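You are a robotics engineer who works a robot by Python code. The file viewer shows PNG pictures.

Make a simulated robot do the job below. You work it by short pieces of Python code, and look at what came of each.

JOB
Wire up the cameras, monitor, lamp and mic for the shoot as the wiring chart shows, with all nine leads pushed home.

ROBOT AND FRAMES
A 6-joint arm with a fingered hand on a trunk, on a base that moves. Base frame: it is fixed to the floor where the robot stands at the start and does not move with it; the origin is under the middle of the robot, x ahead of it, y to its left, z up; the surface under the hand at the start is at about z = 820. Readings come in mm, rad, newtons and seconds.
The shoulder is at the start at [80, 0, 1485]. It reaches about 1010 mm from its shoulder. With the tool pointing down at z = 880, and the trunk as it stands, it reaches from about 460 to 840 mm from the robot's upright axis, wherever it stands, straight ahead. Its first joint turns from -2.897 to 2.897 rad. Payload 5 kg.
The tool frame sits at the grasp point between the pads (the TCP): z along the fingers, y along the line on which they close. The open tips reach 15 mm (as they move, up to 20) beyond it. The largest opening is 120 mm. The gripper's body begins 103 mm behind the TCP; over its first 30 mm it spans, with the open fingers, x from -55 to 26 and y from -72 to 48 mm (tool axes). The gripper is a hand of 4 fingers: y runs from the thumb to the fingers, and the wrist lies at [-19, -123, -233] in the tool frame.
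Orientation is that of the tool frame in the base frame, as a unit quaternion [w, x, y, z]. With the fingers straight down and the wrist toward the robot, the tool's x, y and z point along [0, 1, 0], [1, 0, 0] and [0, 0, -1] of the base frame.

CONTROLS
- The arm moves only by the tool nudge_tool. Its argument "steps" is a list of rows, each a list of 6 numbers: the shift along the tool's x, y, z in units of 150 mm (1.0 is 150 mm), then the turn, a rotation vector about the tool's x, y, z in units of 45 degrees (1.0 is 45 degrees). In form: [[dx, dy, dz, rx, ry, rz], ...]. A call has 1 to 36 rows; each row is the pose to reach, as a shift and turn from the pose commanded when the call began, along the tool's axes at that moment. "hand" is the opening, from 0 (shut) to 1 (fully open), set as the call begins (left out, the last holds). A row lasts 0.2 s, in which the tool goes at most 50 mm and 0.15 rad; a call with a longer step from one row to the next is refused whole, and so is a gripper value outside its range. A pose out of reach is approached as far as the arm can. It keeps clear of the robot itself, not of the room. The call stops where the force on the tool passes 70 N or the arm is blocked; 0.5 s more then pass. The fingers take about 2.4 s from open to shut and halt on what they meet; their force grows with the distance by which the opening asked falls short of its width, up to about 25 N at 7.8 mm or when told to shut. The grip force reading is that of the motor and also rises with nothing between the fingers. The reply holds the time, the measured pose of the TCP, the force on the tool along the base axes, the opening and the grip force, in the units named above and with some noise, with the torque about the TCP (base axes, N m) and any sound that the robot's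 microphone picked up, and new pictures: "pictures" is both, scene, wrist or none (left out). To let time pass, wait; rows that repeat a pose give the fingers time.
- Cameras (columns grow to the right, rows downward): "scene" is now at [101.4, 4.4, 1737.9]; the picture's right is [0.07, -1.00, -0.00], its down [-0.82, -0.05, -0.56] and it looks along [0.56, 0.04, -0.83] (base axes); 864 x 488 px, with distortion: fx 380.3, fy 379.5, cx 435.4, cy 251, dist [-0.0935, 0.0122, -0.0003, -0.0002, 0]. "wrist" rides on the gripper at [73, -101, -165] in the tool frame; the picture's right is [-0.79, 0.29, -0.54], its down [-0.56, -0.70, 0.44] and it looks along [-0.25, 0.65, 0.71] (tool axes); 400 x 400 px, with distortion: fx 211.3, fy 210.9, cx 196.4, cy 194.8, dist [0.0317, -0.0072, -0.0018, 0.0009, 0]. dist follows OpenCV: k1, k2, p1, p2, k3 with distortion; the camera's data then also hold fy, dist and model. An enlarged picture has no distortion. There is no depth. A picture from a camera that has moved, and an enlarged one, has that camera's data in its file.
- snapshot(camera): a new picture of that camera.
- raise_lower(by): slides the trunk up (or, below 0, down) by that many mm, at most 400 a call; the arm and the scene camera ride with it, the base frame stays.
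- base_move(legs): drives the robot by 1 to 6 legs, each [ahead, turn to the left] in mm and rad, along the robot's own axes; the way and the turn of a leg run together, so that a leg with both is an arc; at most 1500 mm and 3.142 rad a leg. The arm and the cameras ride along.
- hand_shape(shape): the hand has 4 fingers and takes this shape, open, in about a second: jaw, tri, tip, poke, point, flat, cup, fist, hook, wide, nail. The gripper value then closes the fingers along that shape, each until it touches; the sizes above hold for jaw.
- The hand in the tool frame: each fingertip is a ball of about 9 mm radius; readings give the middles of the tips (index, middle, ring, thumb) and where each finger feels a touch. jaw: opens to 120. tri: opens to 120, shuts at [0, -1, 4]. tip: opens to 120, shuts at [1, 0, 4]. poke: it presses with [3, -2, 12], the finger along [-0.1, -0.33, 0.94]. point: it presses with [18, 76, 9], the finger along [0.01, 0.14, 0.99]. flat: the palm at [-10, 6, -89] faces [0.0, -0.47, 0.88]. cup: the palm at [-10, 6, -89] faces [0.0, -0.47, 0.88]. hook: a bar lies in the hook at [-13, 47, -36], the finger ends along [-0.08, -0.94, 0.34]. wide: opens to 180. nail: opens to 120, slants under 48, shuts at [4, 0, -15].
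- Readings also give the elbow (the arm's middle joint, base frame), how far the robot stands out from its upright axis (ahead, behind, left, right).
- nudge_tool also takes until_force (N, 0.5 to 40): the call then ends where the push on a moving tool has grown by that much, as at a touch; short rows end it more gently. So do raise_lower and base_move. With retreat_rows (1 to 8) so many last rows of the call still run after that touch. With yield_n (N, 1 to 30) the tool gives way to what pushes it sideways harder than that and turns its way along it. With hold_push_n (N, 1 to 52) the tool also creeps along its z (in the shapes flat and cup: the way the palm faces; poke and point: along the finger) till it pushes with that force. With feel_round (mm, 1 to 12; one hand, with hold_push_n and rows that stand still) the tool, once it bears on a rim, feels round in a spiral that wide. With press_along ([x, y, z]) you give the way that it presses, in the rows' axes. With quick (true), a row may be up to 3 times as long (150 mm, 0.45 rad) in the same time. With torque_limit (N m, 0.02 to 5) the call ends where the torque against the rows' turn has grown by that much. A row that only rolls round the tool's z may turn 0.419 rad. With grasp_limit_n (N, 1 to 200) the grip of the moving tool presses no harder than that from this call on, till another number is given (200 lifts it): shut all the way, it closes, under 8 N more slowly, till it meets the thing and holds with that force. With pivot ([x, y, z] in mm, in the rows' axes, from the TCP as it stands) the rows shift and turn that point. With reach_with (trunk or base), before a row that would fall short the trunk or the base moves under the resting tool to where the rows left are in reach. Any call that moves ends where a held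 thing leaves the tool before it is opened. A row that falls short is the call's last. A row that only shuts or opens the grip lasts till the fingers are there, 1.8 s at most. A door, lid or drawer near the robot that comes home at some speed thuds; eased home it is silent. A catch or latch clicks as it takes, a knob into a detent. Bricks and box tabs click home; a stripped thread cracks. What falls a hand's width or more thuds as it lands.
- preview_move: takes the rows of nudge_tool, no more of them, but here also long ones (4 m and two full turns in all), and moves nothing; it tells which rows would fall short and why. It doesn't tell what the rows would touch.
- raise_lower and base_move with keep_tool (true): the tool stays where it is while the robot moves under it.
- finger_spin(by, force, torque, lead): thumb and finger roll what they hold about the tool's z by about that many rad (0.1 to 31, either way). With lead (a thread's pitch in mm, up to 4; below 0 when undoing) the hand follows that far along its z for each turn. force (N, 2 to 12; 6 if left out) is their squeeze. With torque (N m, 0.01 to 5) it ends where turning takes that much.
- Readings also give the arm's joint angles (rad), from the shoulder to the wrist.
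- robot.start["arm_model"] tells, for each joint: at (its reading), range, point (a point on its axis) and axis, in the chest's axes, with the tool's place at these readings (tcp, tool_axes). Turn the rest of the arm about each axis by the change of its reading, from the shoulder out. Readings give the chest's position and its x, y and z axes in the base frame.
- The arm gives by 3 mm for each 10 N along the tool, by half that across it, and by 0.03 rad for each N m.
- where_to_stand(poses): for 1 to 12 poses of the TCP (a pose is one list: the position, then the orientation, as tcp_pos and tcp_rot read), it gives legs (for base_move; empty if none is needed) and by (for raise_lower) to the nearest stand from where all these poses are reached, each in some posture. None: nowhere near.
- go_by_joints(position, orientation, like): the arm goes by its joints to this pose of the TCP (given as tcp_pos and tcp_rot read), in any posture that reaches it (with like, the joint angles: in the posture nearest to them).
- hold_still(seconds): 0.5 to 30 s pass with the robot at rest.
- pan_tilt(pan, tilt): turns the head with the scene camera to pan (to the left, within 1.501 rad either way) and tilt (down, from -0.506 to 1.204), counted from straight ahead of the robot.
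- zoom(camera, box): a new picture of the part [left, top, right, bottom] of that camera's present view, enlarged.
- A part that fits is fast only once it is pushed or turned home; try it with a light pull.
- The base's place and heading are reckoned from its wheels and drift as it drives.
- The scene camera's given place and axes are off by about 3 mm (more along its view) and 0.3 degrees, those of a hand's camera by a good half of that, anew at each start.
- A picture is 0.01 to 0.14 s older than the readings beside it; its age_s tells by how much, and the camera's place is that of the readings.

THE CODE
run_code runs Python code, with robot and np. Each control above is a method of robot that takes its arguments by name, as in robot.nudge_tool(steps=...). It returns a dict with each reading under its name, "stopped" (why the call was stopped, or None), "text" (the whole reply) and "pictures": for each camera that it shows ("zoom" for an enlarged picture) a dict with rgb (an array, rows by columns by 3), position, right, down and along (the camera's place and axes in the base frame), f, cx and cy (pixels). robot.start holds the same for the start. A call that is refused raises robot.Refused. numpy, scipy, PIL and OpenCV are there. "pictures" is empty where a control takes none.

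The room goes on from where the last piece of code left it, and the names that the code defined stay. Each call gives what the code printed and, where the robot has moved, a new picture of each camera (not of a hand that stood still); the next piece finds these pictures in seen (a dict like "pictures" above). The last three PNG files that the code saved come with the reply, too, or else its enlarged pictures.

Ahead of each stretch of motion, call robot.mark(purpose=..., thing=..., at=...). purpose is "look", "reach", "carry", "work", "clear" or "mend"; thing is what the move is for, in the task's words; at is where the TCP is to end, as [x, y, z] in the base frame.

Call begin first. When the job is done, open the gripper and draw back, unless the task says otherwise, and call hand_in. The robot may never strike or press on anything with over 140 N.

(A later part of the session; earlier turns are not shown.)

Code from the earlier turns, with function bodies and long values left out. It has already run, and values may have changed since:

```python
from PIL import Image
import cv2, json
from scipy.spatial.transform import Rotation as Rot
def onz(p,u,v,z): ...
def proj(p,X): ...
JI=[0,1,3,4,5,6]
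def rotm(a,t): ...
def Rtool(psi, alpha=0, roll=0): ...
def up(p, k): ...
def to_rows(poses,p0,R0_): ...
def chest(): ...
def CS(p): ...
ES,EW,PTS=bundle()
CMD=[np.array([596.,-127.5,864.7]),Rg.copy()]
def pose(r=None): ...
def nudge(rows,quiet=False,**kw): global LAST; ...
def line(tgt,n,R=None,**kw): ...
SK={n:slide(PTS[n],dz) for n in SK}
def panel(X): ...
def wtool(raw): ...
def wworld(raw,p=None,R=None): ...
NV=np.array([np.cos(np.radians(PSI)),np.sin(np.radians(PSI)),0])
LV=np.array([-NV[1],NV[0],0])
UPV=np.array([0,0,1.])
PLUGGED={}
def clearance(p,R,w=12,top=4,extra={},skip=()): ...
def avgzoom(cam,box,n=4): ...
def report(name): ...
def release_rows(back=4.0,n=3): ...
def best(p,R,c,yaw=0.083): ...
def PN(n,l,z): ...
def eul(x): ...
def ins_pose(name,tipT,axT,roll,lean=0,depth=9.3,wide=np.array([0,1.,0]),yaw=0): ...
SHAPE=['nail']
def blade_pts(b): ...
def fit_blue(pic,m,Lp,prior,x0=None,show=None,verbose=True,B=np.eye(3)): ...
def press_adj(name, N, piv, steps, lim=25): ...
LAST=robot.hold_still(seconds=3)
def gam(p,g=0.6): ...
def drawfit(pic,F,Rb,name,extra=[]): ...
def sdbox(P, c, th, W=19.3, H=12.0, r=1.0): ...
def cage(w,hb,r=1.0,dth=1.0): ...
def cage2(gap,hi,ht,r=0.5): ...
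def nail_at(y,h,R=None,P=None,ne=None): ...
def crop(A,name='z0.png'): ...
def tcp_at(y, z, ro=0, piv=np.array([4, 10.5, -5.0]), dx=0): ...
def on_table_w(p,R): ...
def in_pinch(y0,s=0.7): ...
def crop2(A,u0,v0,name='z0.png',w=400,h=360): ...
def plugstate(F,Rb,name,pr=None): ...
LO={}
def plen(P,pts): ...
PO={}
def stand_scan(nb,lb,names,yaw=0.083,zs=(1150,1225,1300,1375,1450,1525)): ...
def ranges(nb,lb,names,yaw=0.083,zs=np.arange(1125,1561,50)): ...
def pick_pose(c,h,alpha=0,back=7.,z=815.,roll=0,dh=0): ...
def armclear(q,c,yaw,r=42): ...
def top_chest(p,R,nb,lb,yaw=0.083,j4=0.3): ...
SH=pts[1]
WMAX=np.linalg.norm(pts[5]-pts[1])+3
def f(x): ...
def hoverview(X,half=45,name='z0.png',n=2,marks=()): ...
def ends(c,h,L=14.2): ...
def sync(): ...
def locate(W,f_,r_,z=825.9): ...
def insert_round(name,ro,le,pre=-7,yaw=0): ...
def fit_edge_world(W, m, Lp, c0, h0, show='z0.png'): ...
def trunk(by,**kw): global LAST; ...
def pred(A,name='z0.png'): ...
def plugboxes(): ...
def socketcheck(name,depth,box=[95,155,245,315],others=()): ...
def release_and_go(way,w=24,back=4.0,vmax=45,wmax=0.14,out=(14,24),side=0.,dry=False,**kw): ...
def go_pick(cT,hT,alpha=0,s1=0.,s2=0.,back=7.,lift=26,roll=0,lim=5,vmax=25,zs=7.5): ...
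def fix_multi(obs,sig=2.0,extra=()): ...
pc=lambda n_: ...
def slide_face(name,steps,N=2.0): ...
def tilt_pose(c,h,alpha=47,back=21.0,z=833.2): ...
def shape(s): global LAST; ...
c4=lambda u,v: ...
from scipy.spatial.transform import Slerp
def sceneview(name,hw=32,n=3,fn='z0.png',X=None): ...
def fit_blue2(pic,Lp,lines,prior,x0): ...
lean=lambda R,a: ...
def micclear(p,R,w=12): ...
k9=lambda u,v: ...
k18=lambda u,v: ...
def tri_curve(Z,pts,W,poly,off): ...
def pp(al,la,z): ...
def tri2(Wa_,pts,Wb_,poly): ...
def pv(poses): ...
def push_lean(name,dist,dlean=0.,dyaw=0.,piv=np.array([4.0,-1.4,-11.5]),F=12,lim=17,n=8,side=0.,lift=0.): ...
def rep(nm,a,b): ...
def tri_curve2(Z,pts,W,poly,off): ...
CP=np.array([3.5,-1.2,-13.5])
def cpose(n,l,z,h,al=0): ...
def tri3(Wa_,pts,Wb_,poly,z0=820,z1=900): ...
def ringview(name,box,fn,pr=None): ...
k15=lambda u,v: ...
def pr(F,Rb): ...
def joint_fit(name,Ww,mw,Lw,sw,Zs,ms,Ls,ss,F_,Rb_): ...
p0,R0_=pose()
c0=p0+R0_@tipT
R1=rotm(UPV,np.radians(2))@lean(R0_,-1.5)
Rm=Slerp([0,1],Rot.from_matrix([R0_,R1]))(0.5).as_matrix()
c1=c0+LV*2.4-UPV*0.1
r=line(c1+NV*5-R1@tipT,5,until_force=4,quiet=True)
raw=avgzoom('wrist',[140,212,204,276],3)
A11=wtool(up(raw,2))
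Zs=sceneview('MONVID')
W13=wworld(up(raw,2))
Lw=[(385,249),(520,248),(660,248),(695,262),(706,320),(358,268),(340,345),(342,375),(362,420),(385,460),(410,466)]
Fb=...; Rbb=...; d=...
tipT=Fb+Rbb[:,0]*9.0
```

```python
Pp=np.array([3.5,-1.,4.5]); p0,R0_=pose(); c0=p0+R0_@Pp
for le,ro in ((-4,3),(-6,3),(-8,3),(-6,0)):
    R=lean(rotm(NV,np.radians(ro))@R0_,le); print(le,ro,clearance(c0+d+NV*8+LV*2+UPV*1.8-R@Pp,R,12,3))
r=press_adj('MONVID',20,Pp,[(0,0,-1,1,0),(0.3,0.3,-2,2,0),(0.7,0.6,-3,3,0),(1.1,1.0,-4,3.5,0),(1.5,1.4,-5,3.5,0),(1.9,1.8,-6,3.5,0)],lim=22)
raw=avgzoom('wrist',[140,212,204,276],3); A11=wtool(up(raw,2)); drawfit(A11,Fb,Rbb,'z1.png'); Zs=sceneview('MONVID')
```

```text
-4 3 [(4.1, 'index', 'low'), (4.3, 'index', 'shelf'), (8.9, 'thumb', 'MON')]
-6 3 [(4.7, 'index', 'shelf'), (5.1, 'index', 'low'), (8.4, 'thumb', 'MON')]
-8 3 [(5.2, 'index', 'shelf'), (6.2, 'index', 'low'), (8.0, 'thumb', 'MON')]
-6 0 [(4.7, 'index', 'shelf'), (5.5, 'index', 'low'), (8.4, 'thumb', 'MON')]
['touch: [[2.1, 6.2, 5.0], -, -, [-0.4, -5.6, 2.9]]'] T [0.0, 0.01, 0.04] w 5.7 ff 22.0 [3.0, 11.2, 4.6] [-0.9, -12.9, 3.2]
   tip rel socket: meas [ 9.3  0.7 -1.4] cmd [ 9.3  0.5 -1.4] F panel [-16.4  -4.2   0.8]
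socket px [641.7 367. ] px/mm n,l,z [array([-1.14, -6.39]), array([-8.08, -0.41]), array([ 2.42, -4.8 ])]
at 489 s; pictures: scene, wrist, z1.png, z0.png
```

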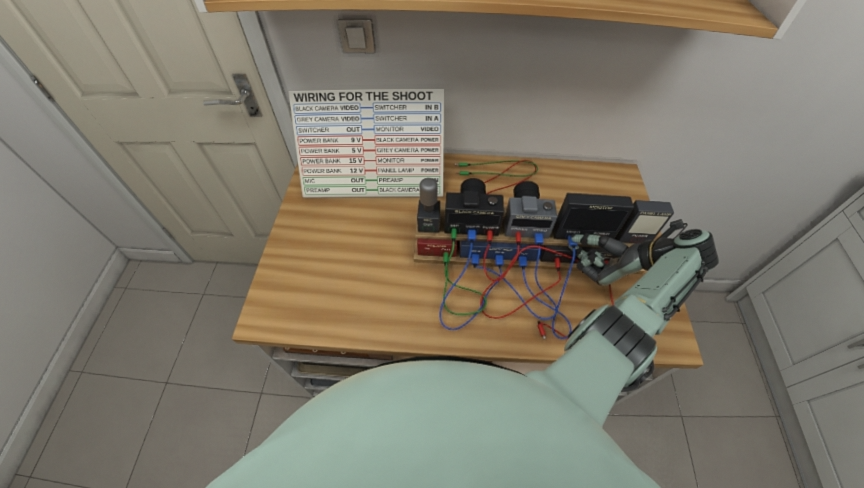

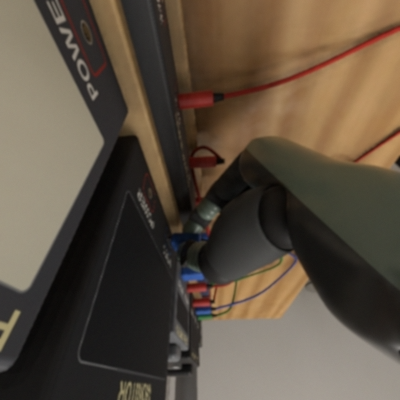

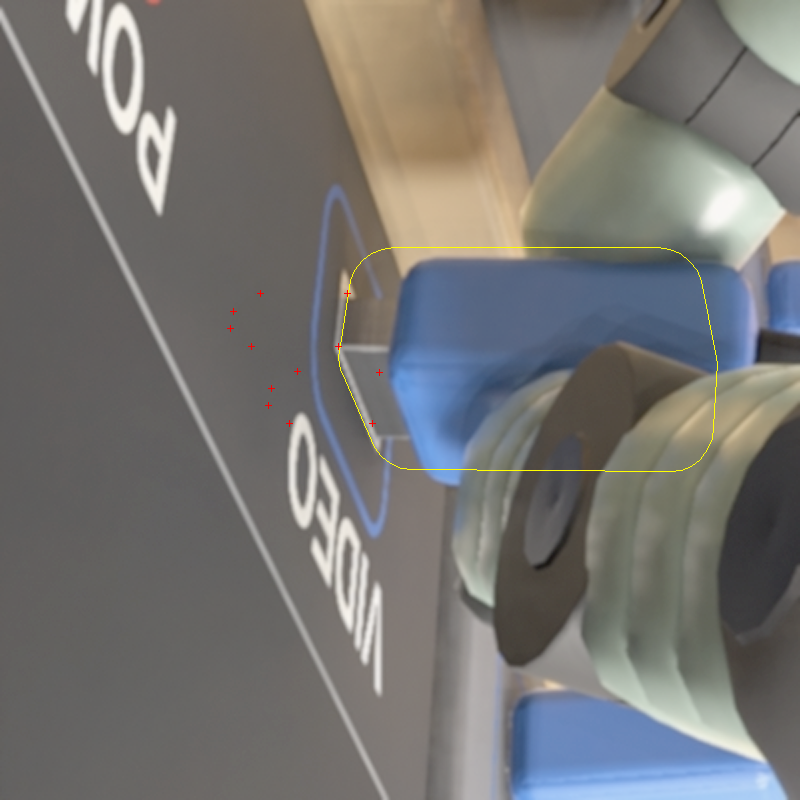

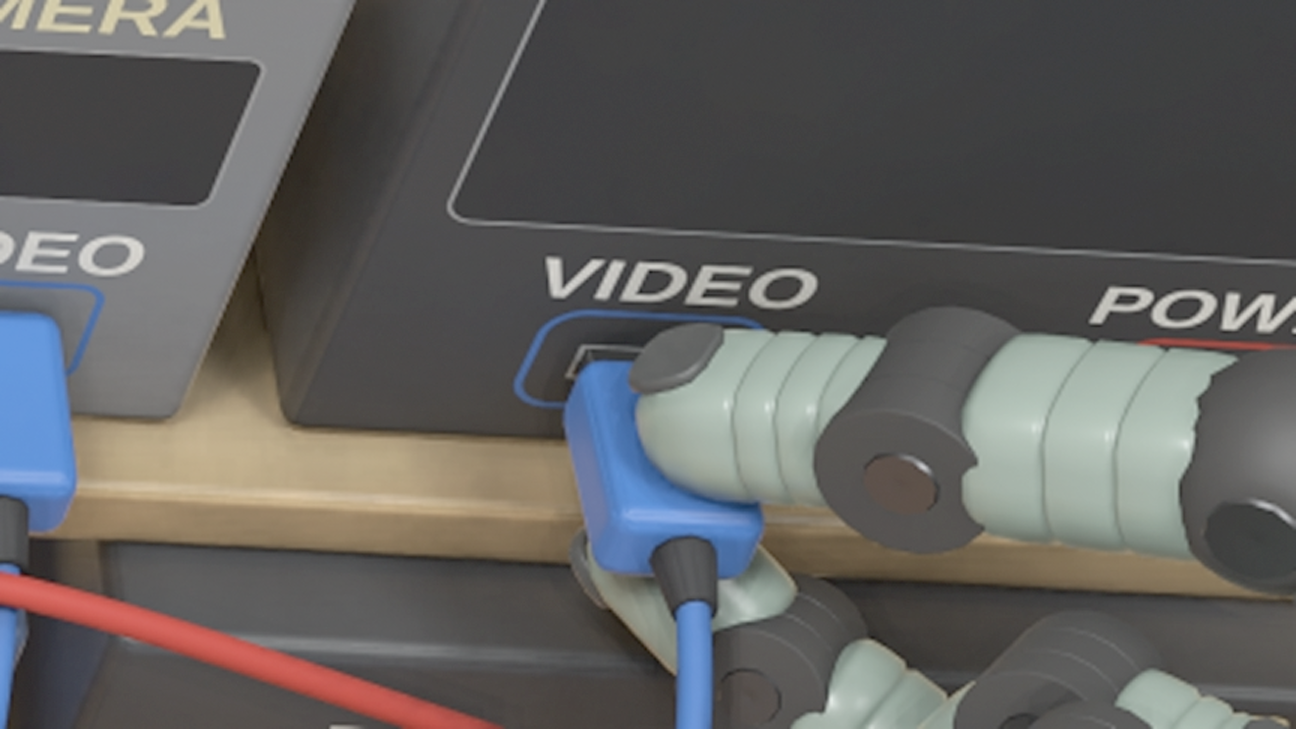

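```python
W13=wworld(up(raw,2))
Lw=[(430,259),(520,260),(690,263),(738,278),(755,330),(405,280),(389,362),(391,390),(408,435),(425,472),(448,484)]
Fb,Rbb,d=joint_fit('MONVID',W13,{},Lw,np.array([361.5,361]),Zs,{},[(596,361),(578,374),(564,412),(578,490),(592,560),(614,575),(735,581),(762,535)],(641,367),Fb,Rbb)
tipT=Fb+Rbb[:,0]*9.0; axT=Rbb[:,0]; dnT=-Rbb[:,1]; print('pinch in plug',(Rbb.T@(np.array([1.0,0,4.0])-Fb)).round(1)); print(clearance(CMD[0]+d+NV*4.5,CMD[1],12,6))
```

```text
rms 0.6 hand shift [-0.3 -1.3  1. ]
tip rel socket [5.2 0.4 0.1] plug yaw(left) -0.6 nose up -5.5 roll 0.1
pinch in plug [-17.9   4.7  -0.4]
[(2.3, 'index', 'shelf'), (3.0, 'index', 'low'), (5.1, 'thumb', 'MON'), (11.3, 'index', 'MON'), (22.4, 'index', 'plug V9'), (24.4, 'thumb', 'shelf')]
at 489 s; pictures: z0.png
```

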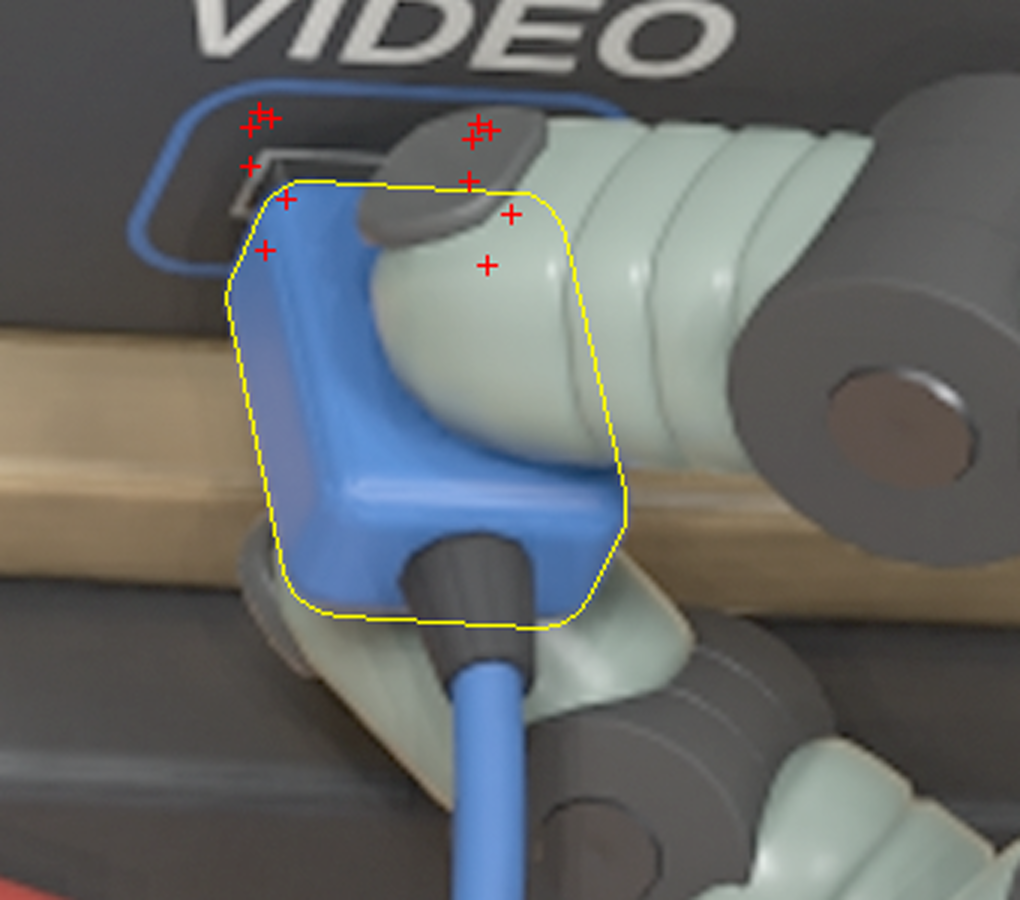

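```python
r=press_adj('MONVID',21,np.array([1.0,0,4.0]),[(0,-0.4,0,0,0),(0,-0.8,0,0,0),(0,-1.2,0,0,0),(0,-1.6,0,0,0),(0,-1.8,0,0,0)],lim=25)
raw=avgzoom('wrist',[140,212,204,276],3); A11=wtool(up(raw,2)); drawfit(A11,Fb,Rbb,'z1.png'); Zs=sceneview('MONVID')
```

```text
['touch: [[1.8, 6.9, 5.6], -, -, [-2.2, -5.6, 3.2]]', 'heard: snap'] T [0.05, 0.03, 0.04] w 5.0 ff 25.0 [2.9, 11.8, 5.8] [-2.8, -10.8, 2.7]
   tip rel socket: meas [12.2  0.5 -1.4] cmd [12.2  0.4 -1.4] F panel [-15.9  -5.3   0.9]
socket px [642.7 366.3] px/mm n,l,z [array([-1.14, -6.4 ]), array([-8.08, -0.41]), array([ 2.42, -4.8 ])]
at 491 s; pictures: scene, wrist, z1.png, z0.png
```

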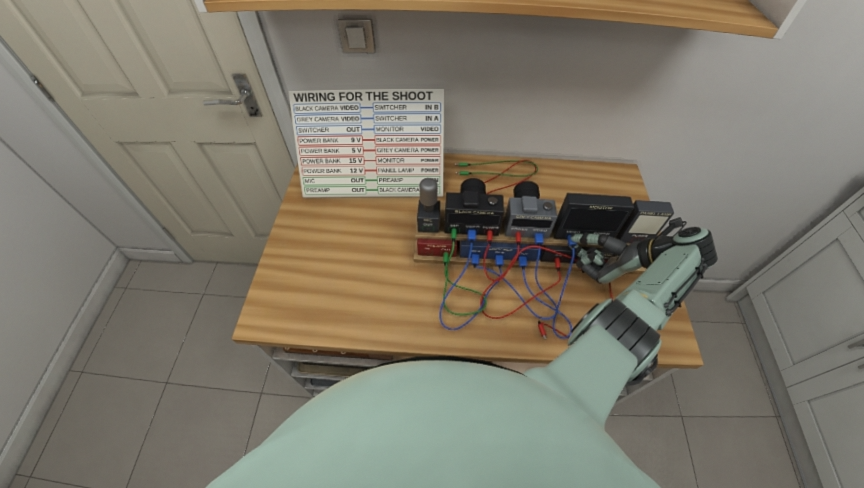

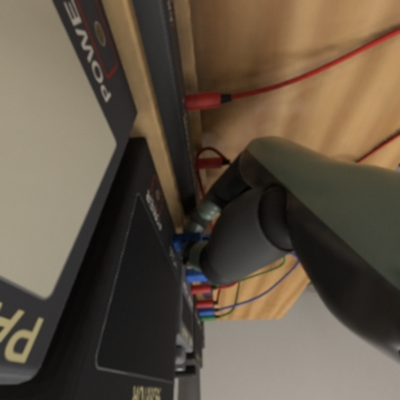

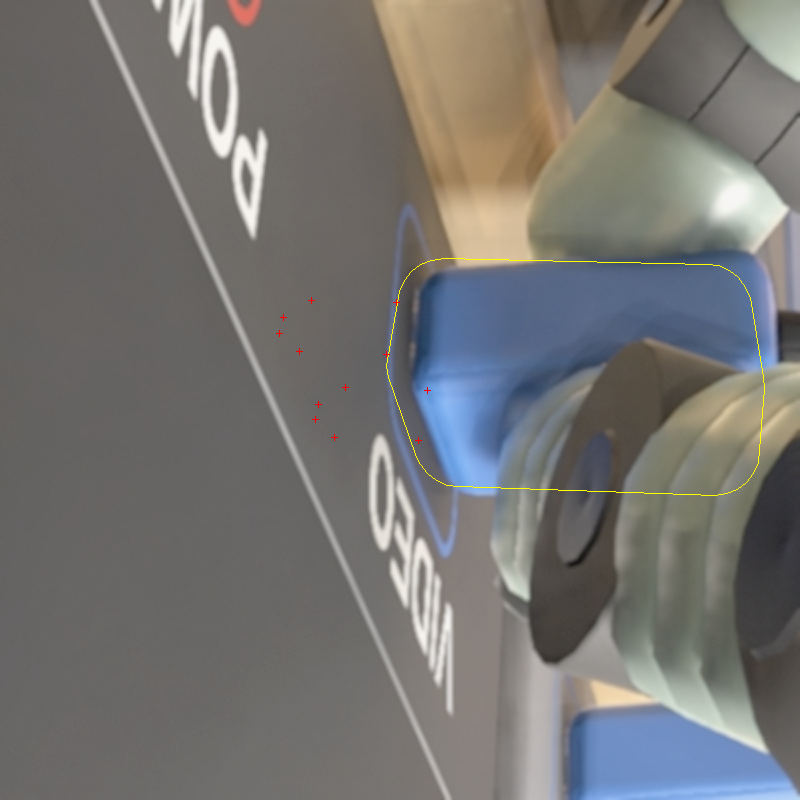

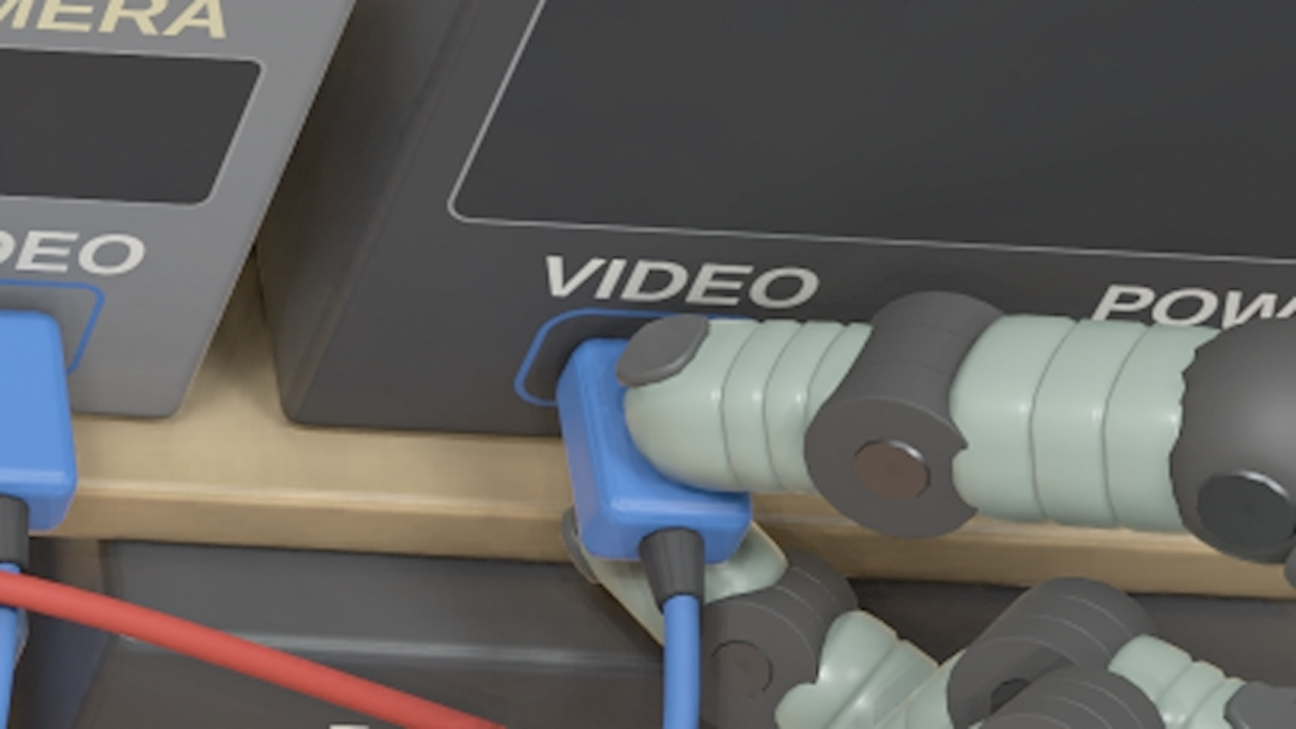

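```python
PLUGGED['MONVID']='blue'
Z8=CS(avgzoom('scene',[440,145,560,212],5)); Image.fromarray(cv2.resize(gam(Z8,0.8),None,fx=1.8,fy=1.8,interpolation=cv2.INTER_CUBIC)).save('z0.png')
Z9=CS(avgzoom('scene',[480,285,608,357],4)); Image.fromarray(cv2.resize(gam(Z9,0.8),None,fx=1.6,fy=1.6,interpolation=cv2.INTER_CUBIC)).save('z1.png')
print([l for l in robot.start['text'].split('\n') if 'stands' in l or 'chest' in l]); print(list(PO.keys())); print(SH,WMAX)
```

```text
['stands out: [611.0, 296.0, 338.0, 447.0]', 'chest position: [-0.1, -0.8, 1484.6]', 'chest axes: [[1.0, 0.0, -0.0001], [0.0, 1.0, 0.0001], [0.0001, -0.0001, 1.0]]']
['g1', 'g2', 'bF', 'r1', 'r2', 'r3', 'r4', 'g3', 'g4', 'r5', 'r6', 'bEtilt', 'bFtilt', 'Ctilt', 'PREIN', 'PREOUT', 'MICOUT', 'BCMIC', 'BCPOW', 'GCPOW', 'V5', 'V9', 'V15', 'MONPOW', 'LAMP', 'SWB', 'BCVID', 'MONVID', 'r5_0', 'r5_120', 'r6_120', 'g1_0_0', 'g1_8_0', 'g1_15_0', 'g1_8_6', 'g2_0_0', 'g2_8_0', 'g2_15_0', 'g2_8_6', 'bF_0_0', 'bF_8_0', 'bF_15_0', 'bF_8_6', 'bE_0_0', 'bE_8_0', 'bE_15_0', 'bE_8_6', 'r1_0_0', 'r1_8_0', 'r1_15_0', 'r1_8_6', 'r2_0_0', 'r2_8_0', 'r2_15_0', 'r2_8_6', 'bF10', 'bFl']
[79.896  0.188  0.1  ] 753.2296756320959
at 491 s; pictures: z0.png, z1.png
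```

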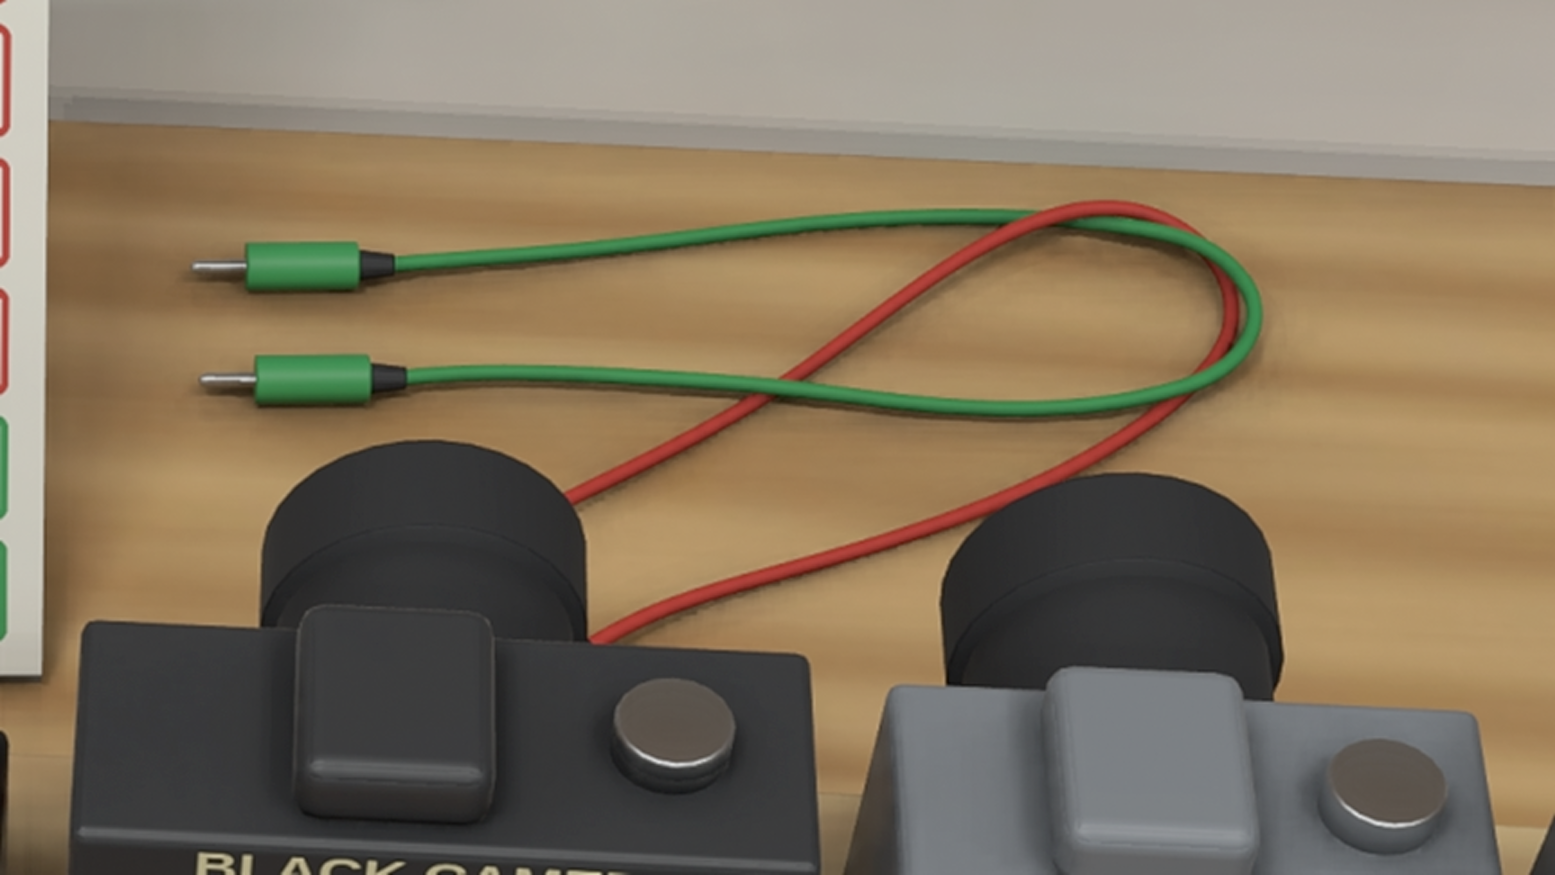

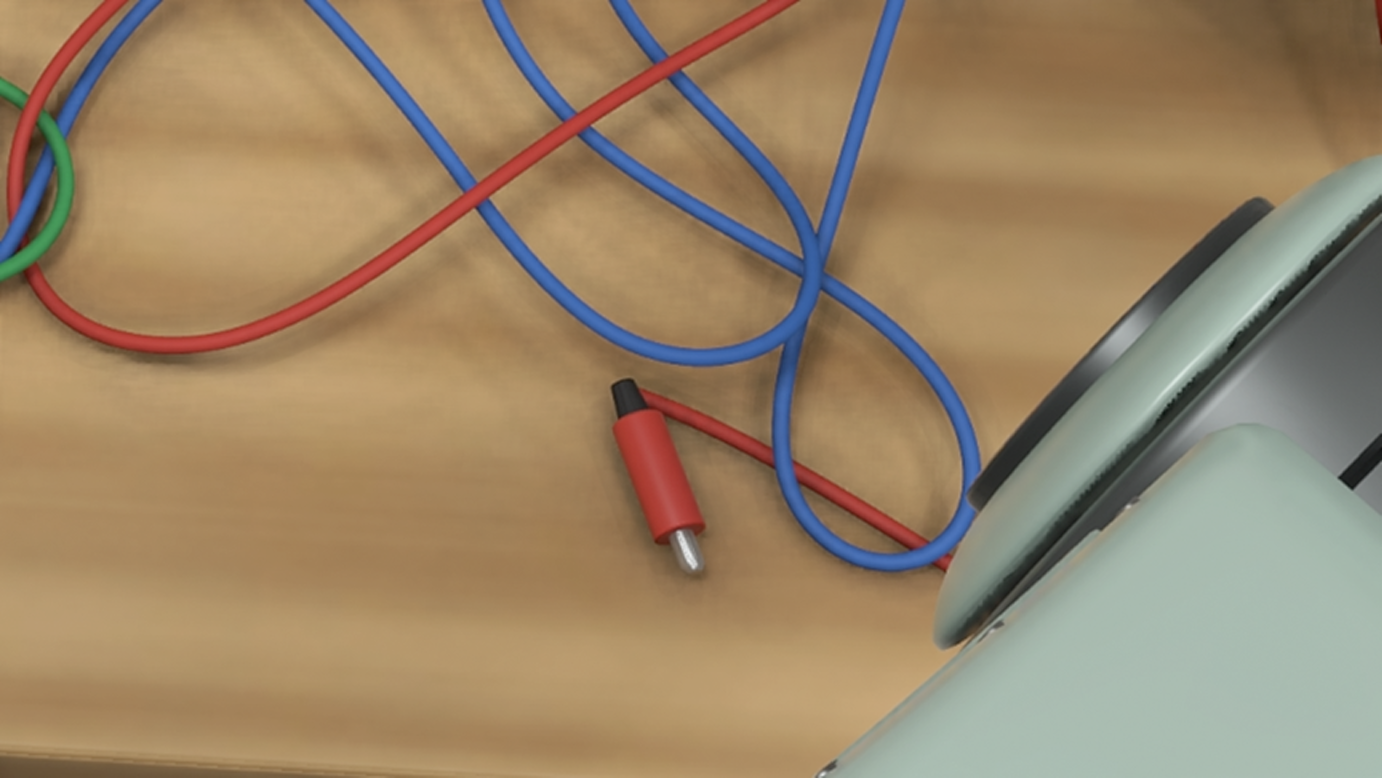

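```python
g3,hg3=locate(Z8,k18(246,266),k18(358,265),825.7); g4,hg4=locate(Z8,k18(256,380),k18(369,379),825.7)
k16=lambda u,v:((u+0.5)/1.6-0.5,(v+0.5)/1.6-0.5)
cB,hB=locate(Z9,k16(680,532),k16(637,417))
SHAPE[0]='nail'
for nm in ('r5','r6'):
    c_,h_=LO[nm]
    for al,ro in ((0,0),(8,0),(8,4),(12,0),(5,6)):
        p,R=pick_pose(c_,h_,al,roll=ro); print(nm,al,ro,[x for x in clearance(p,R,24,6) if x[2]!='table'][:3],[top_chest(p,R,nb,67) for nb in (-600,-574)])
for nm,(c_,h_) in dict(g3=(g3,hg3),g4=(g4,hg4)).items():
    p,R=pick_pose(c_,h_,0); print(nm,[x for x in clearance(p,R,24,6) if x[2]!='table'][:2],[top_chest(p,R,nb,67) for nb in (-600,-574)])
SHAPE[0]='tip'
```

```text
[1127.    58.3  825.7] [368.3  36.7 825.7] hd 99.3 len 28.1
[1087.2   51.5  825.7] [328.1  33.3 825.7] hd 99.3 len 27.8
[ 593.8 -185.6  825.9] [-183.7 -161.1  825.9] hd -160.7 len 28.1
r5 0 0 [(-0.4, 'cam', 'BClens'), (3.4, 'cam', 'BC'), (7.5, 'flange', 'GClens')] [(np.float64(1325.0), array([ 0.41, -1.05]), (15, 'GChump')), (np.float64(1387.5), array([ 0.31, -0.94]), (25, 'GChump'))]
r5 8 0 [(8.5, 'flange', 'GClens'), (16.9, 'cam', 'BC'), (18.7, 'thumb', 'base')] [(np.float64(1250.0), array([ 0.42, -1.25]), (6, 'GChump')), (np.float64(1325.0), array([ 0.39, -1.16]), (17, 'GChump'))]
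r5 8 4 [(17.3, 'cam', 'BClens'), (19.2, 'thumb', 'base'), (21.5, 'flange', 'GClens')] [(np.float64(1225.0), array([ 0.41, -1.31]), (12, 'GChump')), (np.float64(1312.5), array([ 0.36, -1.18]), (27, 'GChump'))]
r5 12 0 [(9.4, 'flange', 'GClens'), (18.3, 'cam', 'GClens'), (19.0, 'thumb', 'base')] [(np.float64(1212.5), array([ 0.33, -1.3 ]), (5, 'GChump')), (np.float64(1287.5), array([ 0.41, -1.26]), (11, 'GChump'))]
r5 5 6 [(10.3, 'cam', 'BClens'), (19.4, 'thumb', 'base'), (26.5, 'cam', 'BC')] [(np.float64(1250.0), array([ 0.38, -1.25]), (23, 'GChump')), (np.float64(1325.0), array([ 0.4 , -1.17]), (32, 'GChump'))]
r6 0 0 [(-11.0, 'cam', 'BClens'), (20.2, 'flange', 'GClens'), (36.3, 'cam', 'BC')] [(np.float64(1250.0), array([ 0.42, -1.12]), (21, 'GChump')), (np.float64(1325.0), array([ 0.42, -1.03]), (30, 'GChump'))]
r6 8 0 [(3.3, 'cam', 'BClens'), (27.4, 'flange', 'GClens'), (49.6, 'cam', 'BC')] [(np.float64(1150.0), array([ 0.34, -1.3 ]), (2, 'GChump')), (np.float64(1262.5), array([ 0.34, -1.17]), (20, 'GChump'))]
r6 8 4 [(13.0, 'cam', 'BClens'), (41.8, 'flange', 'GClens'), (51.8, 'thumb', 'base')] [None, (np.float64(1237.5), array([ 0.32, -1.23]), (29, 'GChump'))]
r6 12 0 [(14.3, 'cam', 'BClens'), (30.9, 'flange', 'GClens'), (48.3, 'cam', 'GClens')] [None, (np.float64(1212.5), array([ 0.38, -1.29]), (6, 'GChump'))]
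r6 5 6 [(13.1, 'cam', 'BClens'), (46.0, 'flange', 'GClens'), (52.0, 'thumb', 'base')] [(np.float64(1100.0), array([ 0.33, -1.38]), (10, 'BCbtn')), (np.float64(1250.0), array([ 0.37, -1.22]), (36, 'BCbtn'))]
g3 [(0.6, 'index', 'wall'), (1.9, 'curled', 'wall')] [None, (np.float64(1112.5), array([ 0.35, -1.04]), (-9, 'BChump'))]
g4 [(31.2, 'flange', 'BClens'), (40.9, 'index', 'wall')] [(np.float64(1200.0), array([ 0.38, -0.94]), (4, 'BChump')), (np.float64(1287.5), array([ 0.43, -0.85]), (17, 'BChump'))]
at 491 s; pictures: none, as the robot has not moved
```

```python
SHAPE[0]='nail'
Tq=np.array([34.,-4.5,-9.5]); Aq=np.array([0.99,-0.10,0.08]); Aq/=np.linalg.norm(Aq); Tg_=Tq+Aq*4.7
def okz(p,R,nb=-574,lb=67):
    o=[]
    for z in range(1200,1561,30):
        a=[best(p-NV*dd,R,PN(nb,lb,z)) for dd in (0,26)]
        if all(e<0.5 and q[3]>0.3 and q[5]>-1.98 for q,e in a): o.append(z)
    return (o[0],o[-1]) if o else None
for nm,T_,dep,rolls in [('V15',Tq,10,(20,25,30,35,40)),('MONPOW',Tq,10,(5,10,20)),('LAMP',Tq,10,(0,10,20)),('PREIN',Tg_,15,(-25,-15,-5)),('MICOUT',Tg_,15,(-15,-5,0))]:
    extra={}
    for ro in rolls:
        p,R=ins_pose(nm,T_,Aq,ro,3,dep,yaw=2); print(nm,ro,clearance(p,R,11,3),okz(p,R),okz(p,R,-648))
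for dz in (0,50):
  for h in (199,150,110):
    p,R=pick_pose(cB,h); print('rB',h,dz,okz(p+UPV*dz+NV*13,R),okz(p+UPV*dz+NV*13,R,-648))
SHAPE[0]='tip'
```

```text
V15 20 [(3.4, 'cam', 'LAMP'), (8.3, 'index', 'base'), (10.1, 'cam', 'MON')] (1200, 1530) (1200, 1440)
V15 25 [(6.1, 'cam', 'LAMP'), (6.5, 'index', 'base'), (10.8, 'index', 'low')] (1230, 1500) (1200, 1410)
V15 30 [(4.9, 'index', 'base'), (7.2, 'cam', 'LAMP'), (10.8, 'index', 'low')] (1230, 1470) (1200, 1380)
V15 35 [(3.7, 'index', 'base'), (6.8, 'cam', 'LAMP'), (10.8, 'index', 'low')] (1260, 1440) (1200, 1350)
V15 40 [(2.8, 'index', 'base'), (5.0, 'cam', 'LAMP'), (10.7, 'index', 'low')] (1260, 1410) (1200, 1290)
MONPOW 5 [(6.1, 'thumb', 'MON'), (10.0, 'index', 'shelf'), (11.3, 'index', 'MON')] (1260, 1560) (1230, 1560)
MONPOW 10 [(5.9, 'thumb', 'MON'), (9.1, 'index', 'shelf'), (11.2, 'index', 'MON')] (1290, 1560) (1230, 1560)
MONPOW 20 [(5.6, 'thumb', 'MON'), (6.8, 'index', 'shelf'), (10.6, 'palm', 'MON')] (1320, 1560) (1290, 1560)
LAMP 0 [(6.1, 'thumb', 'LAMP'), (10.8, 'index', 'shelf'), (11.2, 'thumb', 'shelf')] (1200, 1560) (1200, 1530)
LAMP 10 [(5.9, 'thumb', 'LAMP'), (9.1, 'index', 'shelf'), (11.2, 'index', 'LAMP')] (1230, 1560) (1200, 1500)
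LAMP 20 [(5.6, 'thumb', 'LAMP'), (6.8, 'index', 'shelf'), (10.8, 'palm', 'LAMP')] (1260, 1560) (1200, 1470)
PREIN -25 [(3.1, 'thumb', 'base'), (11.3, 'index', 'low'), (11.4, 'thumb', 'low')] (1470, 1530) (1380, 1470)
PREIN -15 [(6.9, 'index', 'plug PREOUT'), (8.4, 'thumb', 'base'), (10.6, 'index', 'relief PREOUT')] (1440, 1560) (1380, 1530)
PREIN -5 [(2.7, 'index', 'plug PREOUT'), (6.3, 'index', 'relief PREOUT'), (11.0, 'thumb', 'base')] (1440, 1560) (1380, 1560)
MICOUT -15 [(7.0, 'thumb', 'shelf'), (11.2, 'index', 'micbase'), (11.5, 'thumb', 'micbase')] (1500, 1560) (1440, 1560)
MICOUT -5 [(9.8, 'thumb', 'shelf'), (11.1, 'index', 'micbase'), (11.3, 'index', 'shelf')] (1470, 1560) (1440, 1560)
MICOUT 0 [(10.5, 'index', 'shelf'), (10.8, 'thumb', 'shelf'), (11.1, 'index', 'micbase')] (1470, 1560) (1440, 1560)
rB 199 0 (1530, 1560) (1470, 1530)
rB 150 0 (1410, 1560) (1350, 1560)
rB 110 0 (1260, 1560) (1230, 1560)
rB 199 50 (1560, 1560) (1530, 1560)
rB 150 50 (1470, 1560) (1410, 1560)
rB 110 50 (1320, 1560) (1290, 1560)
at 491 s; pictures: none, as the robot has not moved
```

```python
p0,R0_=pose(); Rk=Rtool(131,6,4); sl=Slerp([0,1],Rot.from_matrix([R0_,Rk]))
way=[(PN(-75,-270,985),sl(0.06).as_matrix()),(PN(-95,-200,1110),sl(0.55).as_matrix()),(PN(-70,-90,1215),Rtool(125,6,-8))]
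release_and_go(way,w=22,back=12,side=-2.5,dry=True)
print([clearance(p-LV*2.5+NV*6,R,22,2,skip=['plug MONVID','relief MONVID']) for p,R in release_rows(12)])
robot.mark(purpose='clear',thing='blue plug in monitor VIDEO; hand up for the leads behind the stand',at=[float(v) for v in way[-1][0]])
r=release_and_go(way,w=22,back=12,side=-2.5)
shape('nail')
def sockets_scene(names,fn='z0.png',hw=16):
    s=robot.snapshot(camera='scene')['pictures']['scene']; out={}; ims=[]
    for nm in names:
        u,v=proj(CS(s),SK[nm]); Z=CS(avgzoom('scene',[u-hw*2,v-hw*9/8,u+hw*2,v+hw*9/8],2)); u,v=proj(Z,SK[nm]); u0,v0=int(u)-120,int(v)-90
        im=gam(Z,0.6)[v0:v0+180,u0:u0+240].copy(); ims.append(cv2.resize(im,None,fx=2,fy=2,interpolation=cv2.INTER_CUBIC)); out[nm]=(Z,u0,v0)
        cv2.drawMarker(ims[-1],(int(round((u-u0)*2+0.5)),int(round((v-v0)*2+0.5))),(0,255,255),cv2.MARKER_CROSS,9,1); print(nm,'predicted',np.round([(u-u0)*2+0.5,(v-v0)*2+0.5],1))
    while len(ims)%3: ims.append(np.zeros_like(ims[0]))
    Image.fromarray(np.vstack([np.hstack(ims[i:i+3]) for i in range(0,len(ims),3)])).save(fn); return out
S0=sockets_scene(['MICOUT','PREIN','SWA','MONPOW','LAMP','V15'])
```

```text
rows 29 ik err 60.7 qmin [ 0.65  0.62  0.71  0.74 -2.01 -0.38] qmax [ 0.92  0.78  2.03  0.98 -1.76  1.62] clear [(32.2, 'index', 'relief MONVID'), (64.3, 'index', 'relief MONVID')]
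[[(-2.2, 'index', 'low'), (-1.9, 'index', 'shelf')], [(2.0, 'index', 'low'), (4.0, 'index', 'shelf')], [(2.0, 'index', 'low'), (4.0, 'index', 'shelf')]]
rows 29 ik err 60.7 qmin [ 0.65  0.62  0.71  0.74 -2.01 -0.38] qmax [ 0.92  0.78  2.03  0.98 -1.76  1.62] clear [(32.2, 'index', 'relief MONVID'), (64.3, 'index', 'relief MONVID')]
Traceback (most recent call last):
  File "code318", line 6, in <module>
    r=release_and_go(way,w=22,back=12,side=-2.5)
  File "code186", line 15, in release_and_go
    assert emax<3 and min(worst)[0]>2
           ^^^^^^^^^^^^^^^^^^^^^^^^^^
AssertionError
at 491 s; pictures: none, as the robot has not moved
```

```python
print(ES, CP, JI, SH, WMAX)
s=robot.snapshot(camera='scene')['pictures']['scene']
Image.fromarray(cv2.resize(gam(s,0.7),None,fx=1.8,fy=1.8,interpolation=cv2.INTER_CUBIC)).save('z0.png')
print(LAST['text'])
```

```text
[ 0.75   0.389  0.605  0.001  0.004 -0.001] [  3.5  -1.2 -13.5] [0, 1, 3, 4, 5, 6] [79.896  0.188  0.1  ] 753.2296756320959
clock: 490.5
tcp_pos: [790.7, -245.7, 925.8]
tcp_rot: [-0.637, 0.695, -0.315, 0.111]
contact_force: [-15.4, -6.6, 0.9]
ft_torque: [0.05, 0.03, 0.04]
width: 5.0
finger_force: 25.0
shape: tip
fingertips: [[2.9, 11.8, 5.8], [-10.9, -2.7, -69.1], [-34.2, -5.2, -77.7], [-2.8, -10.8, 2.7]]
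touch: [[1.8, 6.9, 5.6], -, -, [-2.2, -5.6, 3.2]]
joint angles: [0.806, 0.822, 0.0, 0.628, 0.74, -1.723, 1.599]
elbow: [435.5, -205.6, 1166.0]
joints allow a turn about the tool's z of: [0.0, -2.094]
trunk travel left (down, up): [-693.0, 147.0]
robot x, y, heading: [111.6, 1.8, 0.084]
stands out: [674.0, 296.0, 338.0, 542.0]
chest position: [110.5, 2.4, 1414.3]
chest axes: [[0.9966, 0.0826, 0.0016], [-0.0826, 0.9966, 0.0008], [-0.0015, -0.0009, 1.0]]
head pan, tilt: [0.066, 0.972]
heard: snap
at 491 s; pictures: z0.png
```

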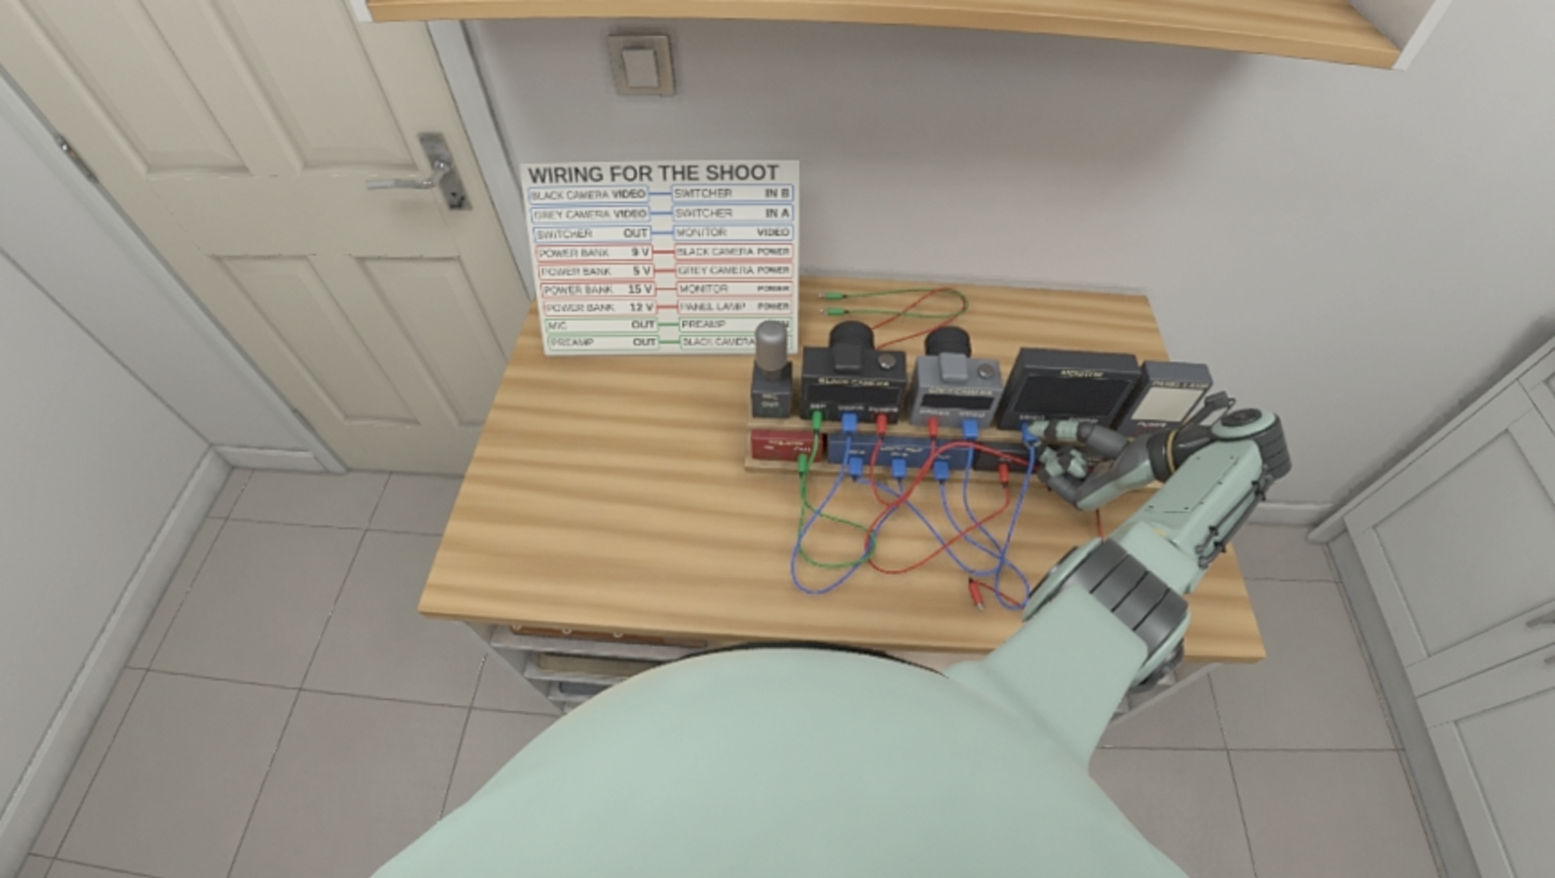

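```python
p,R=pose(); print(panel(p), R.round(2), [np.round([R[:,i]@v for v in (NV,LV,UPV)],2) for i in range(3)])
c5,h5=LO['r5']; print(panel(c5),h5)
for al,ro in [(6,4),(7,5)]:
    pk,Rk=pick_pose(c5,h5,al,7.5,roll=ro); print(panel(pk),[np.round([Rk[:,i]@v for v in (NV,LV,UPV)],2) for i in range(3)], clearance(pk,Rk,23,4,skip=['table']), top_chest(pk,Rk,-574,67))
```

```text
[   7.55  -237.494  926.101] [[ 0.77 -0.3   0.56]
 [-0.58  0.01  0.81]
 [-0.25 -0.96 -0.16]] [array([ 0.72, -0.65, -0.25]), array([-0.29,  0.04, -0.96]), array([ 0.63,  0.76, -0.16])]
[230.378 -17.328 825.9  ] 131.0864378260942
[235.882 -25.023 814.677] [array([-0.58,  0.81,  0.1 ]), array([ 0.8 ,  0.59, -0.07]), array([-0.12,  0.04, -0.99])] [(12.9, 'cam', 'BClens'), (20.9, 'flange', 'GClens'), (23.4, 'cam', 'BC'), (27.3, 'thumb', 'base')] (np.float64(1325.0), array([ 0.39, -1.16]), (27, 'GChump'))
[235.494 -24.965 814.65 ] [array([-0.58,  0.81,  0.12]), array([ 0.8 ,  0.59, -0.09]), array([-0.14,  0.05, -0.99])] [(15.0, 'cam', 'BClens'), (24.5, 'flange', 'GClens'), (27.7, 'thumb', 'base'), (27.9, 'cam', 'BC')] (np.float64(1312.5), array([ 0.39, -1.2 ]), (28, 'GChump'))
at 491 s; pictures: none, as the robot has not moved
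```

```python
print(robot.start.get('stands out'), robot.start.get('tcp_pos'))
S=CS(s)
for z in (0,100,200,300,400,600,800,1000,1200):
    print(z, panel(onz(S,*k18(810,643),z)).round(0), panel(onz(S,*k18(810,649),z)).round(0))
Z=avgzoom('scene',[300,320,560,400],2)
Image.fromarray(cv2.resize(gam(Z,0.55),None,fx=1.6,fy=1.6,interpolation=cv2.INTER_CUBIC)).save('z0.png')
c_=chest()[0]
for (n_,l_,z_) in [(-75,-270,985),(-60,-220,1060),(-30,-150,1085),(40,-90,1085),(150,-30,1075)]:
    row=[]
    for h_,al,ro in [(125,6,4),(125,15,-15),(125,0,-25),(90,0,-20),(60,15,-30),(30,30,-40)]:
        q,e=best(PN(n_,l_,z_),Rtool(h_,al,ro),c_); row.append((round(e),round(q[3],2),round(q[5],2),round(q[6],2)))
    print((n_,l_,z_),row)
print([np.round([Rtool(125,0,-25)[:,i]@v for v in (NV,LV,UPV)],2) for i in range(3)])
```

```text
[611.0, 296.0, 338.0, 447.0] [519.0, -372.6, 1185.7]
0 [20. 38.  0.] [ 4. 37.  0.]
100 [-14.  40. 100.] [-29.  39. 100.]
200 [-49.  42. 200.] [-62.  41. 200.]
300 [-83.  44. 300.] [-95.  43. 300.]
400 [-117.   46.  400.] [-129.   45.  400.]
600 [-185.   50.  600.] [-195.   50.  600.]
800 [-253.   54.  800.] [-261.   54.  800.]
1000 [-322.   58. 1000.] [-328.   58. 1000.]
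1200 [-390.   62. 1200.] [-394.   62. 1200.]
(-75, -270, 985) [(0, np.float64(1.35), np.float64(-1.88), np.float64(-1.05)), (0, np.float64(1.14), np.float64(-1.81), np.float64(-1.13)), (0, np.float64(1.4), np.float64(-1.65), np.float64(-1.25)), (0, np.float64(1.84), np.float64(-1.31), np.float64(-0.68)), (0, np.float64(1.93), np.float64(-0.89), np.float64(-0.25)), (0, np.float64(1.91), np.float64(-0.41), np.float64(0.66))]
(-60, -220, 1060) [(1, np.float64(1.54), np.float64(-2.01), np.float64(-0.85)), (0, np.float64(1.41), np.float64(-1.89), np.float64(-0.87)), (0, np.float64(1.65), np.float64(-1.7), np.float64(-1.0)), (0, np.float64(2.03), np.float64(-1.46), np.float64(-0.47)), (0, np.float64(2.14), np.float64(-1.07), np.float64(-0.02)), (0, np.float64(2.12), np.float64(-0.67), np.float64(0.77))]
(-30, -150, 1085) [(5, np.float64(1.64), np.float64(-2.01), np.float64(-0.71)), (0, np.float64(1.56), np.float64(-1.87), np.float64(-0.72)), (0, np.float64(1.8), np.float64(-1.66), np.float64(-0.85)), (0, np.float64(2.12), np.float64(-1.48), np.float64(-0.32)), (0, np.float64(2.22), np.float64(-1.12), np.float64(0.18)), (0, np.float64(2.16), np.float64(-0.84), np.float64(0.96))]
(40, -90, 1085) [(0, np.float64(1.5), np.float64(-1.91), np.float64(-0.64)), (0, np.float64(1.48), np.float64(-1.74), np.float64(-0.67)), (0, np.float64(1.73), np.float64(-1.53), np.float64(-0.79)), (0, np.float64(2.01), np.float64(-1.4), np.float64(-0.2)), (0, np.float64(2.09), np.float64(-1.09), np.float64(0.36)), (0, np.float64(1.99), np.float64(-0.93), np.float64(1.13))]
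(150, -30, 1075) [(0, np.float64(1.07), np.float64(-1.63), np.float64(-0.65)), (0, np.float64(1.11), np.float64(-1.5), np.float64(-0.73)), (0, np.float64(1.43), np.float64(-1.31), np.float64(-0.8)), (0, np.float64(1.69), np.float64(-1.22), np.float64(-0.09)), (0, np.float64(1.75), np.float64(-0.99), np.float64(0.55)), (0, np.float64(1.61), np.float64(-0.95), np.float64(1.35))]
[array([-0.5 ,  0.86,  0.  ]), array([0.78, 0.45, 0.42]), array([ 0.37,  0.21, -0.91])]
at 491 s; pictures: z0.png
```

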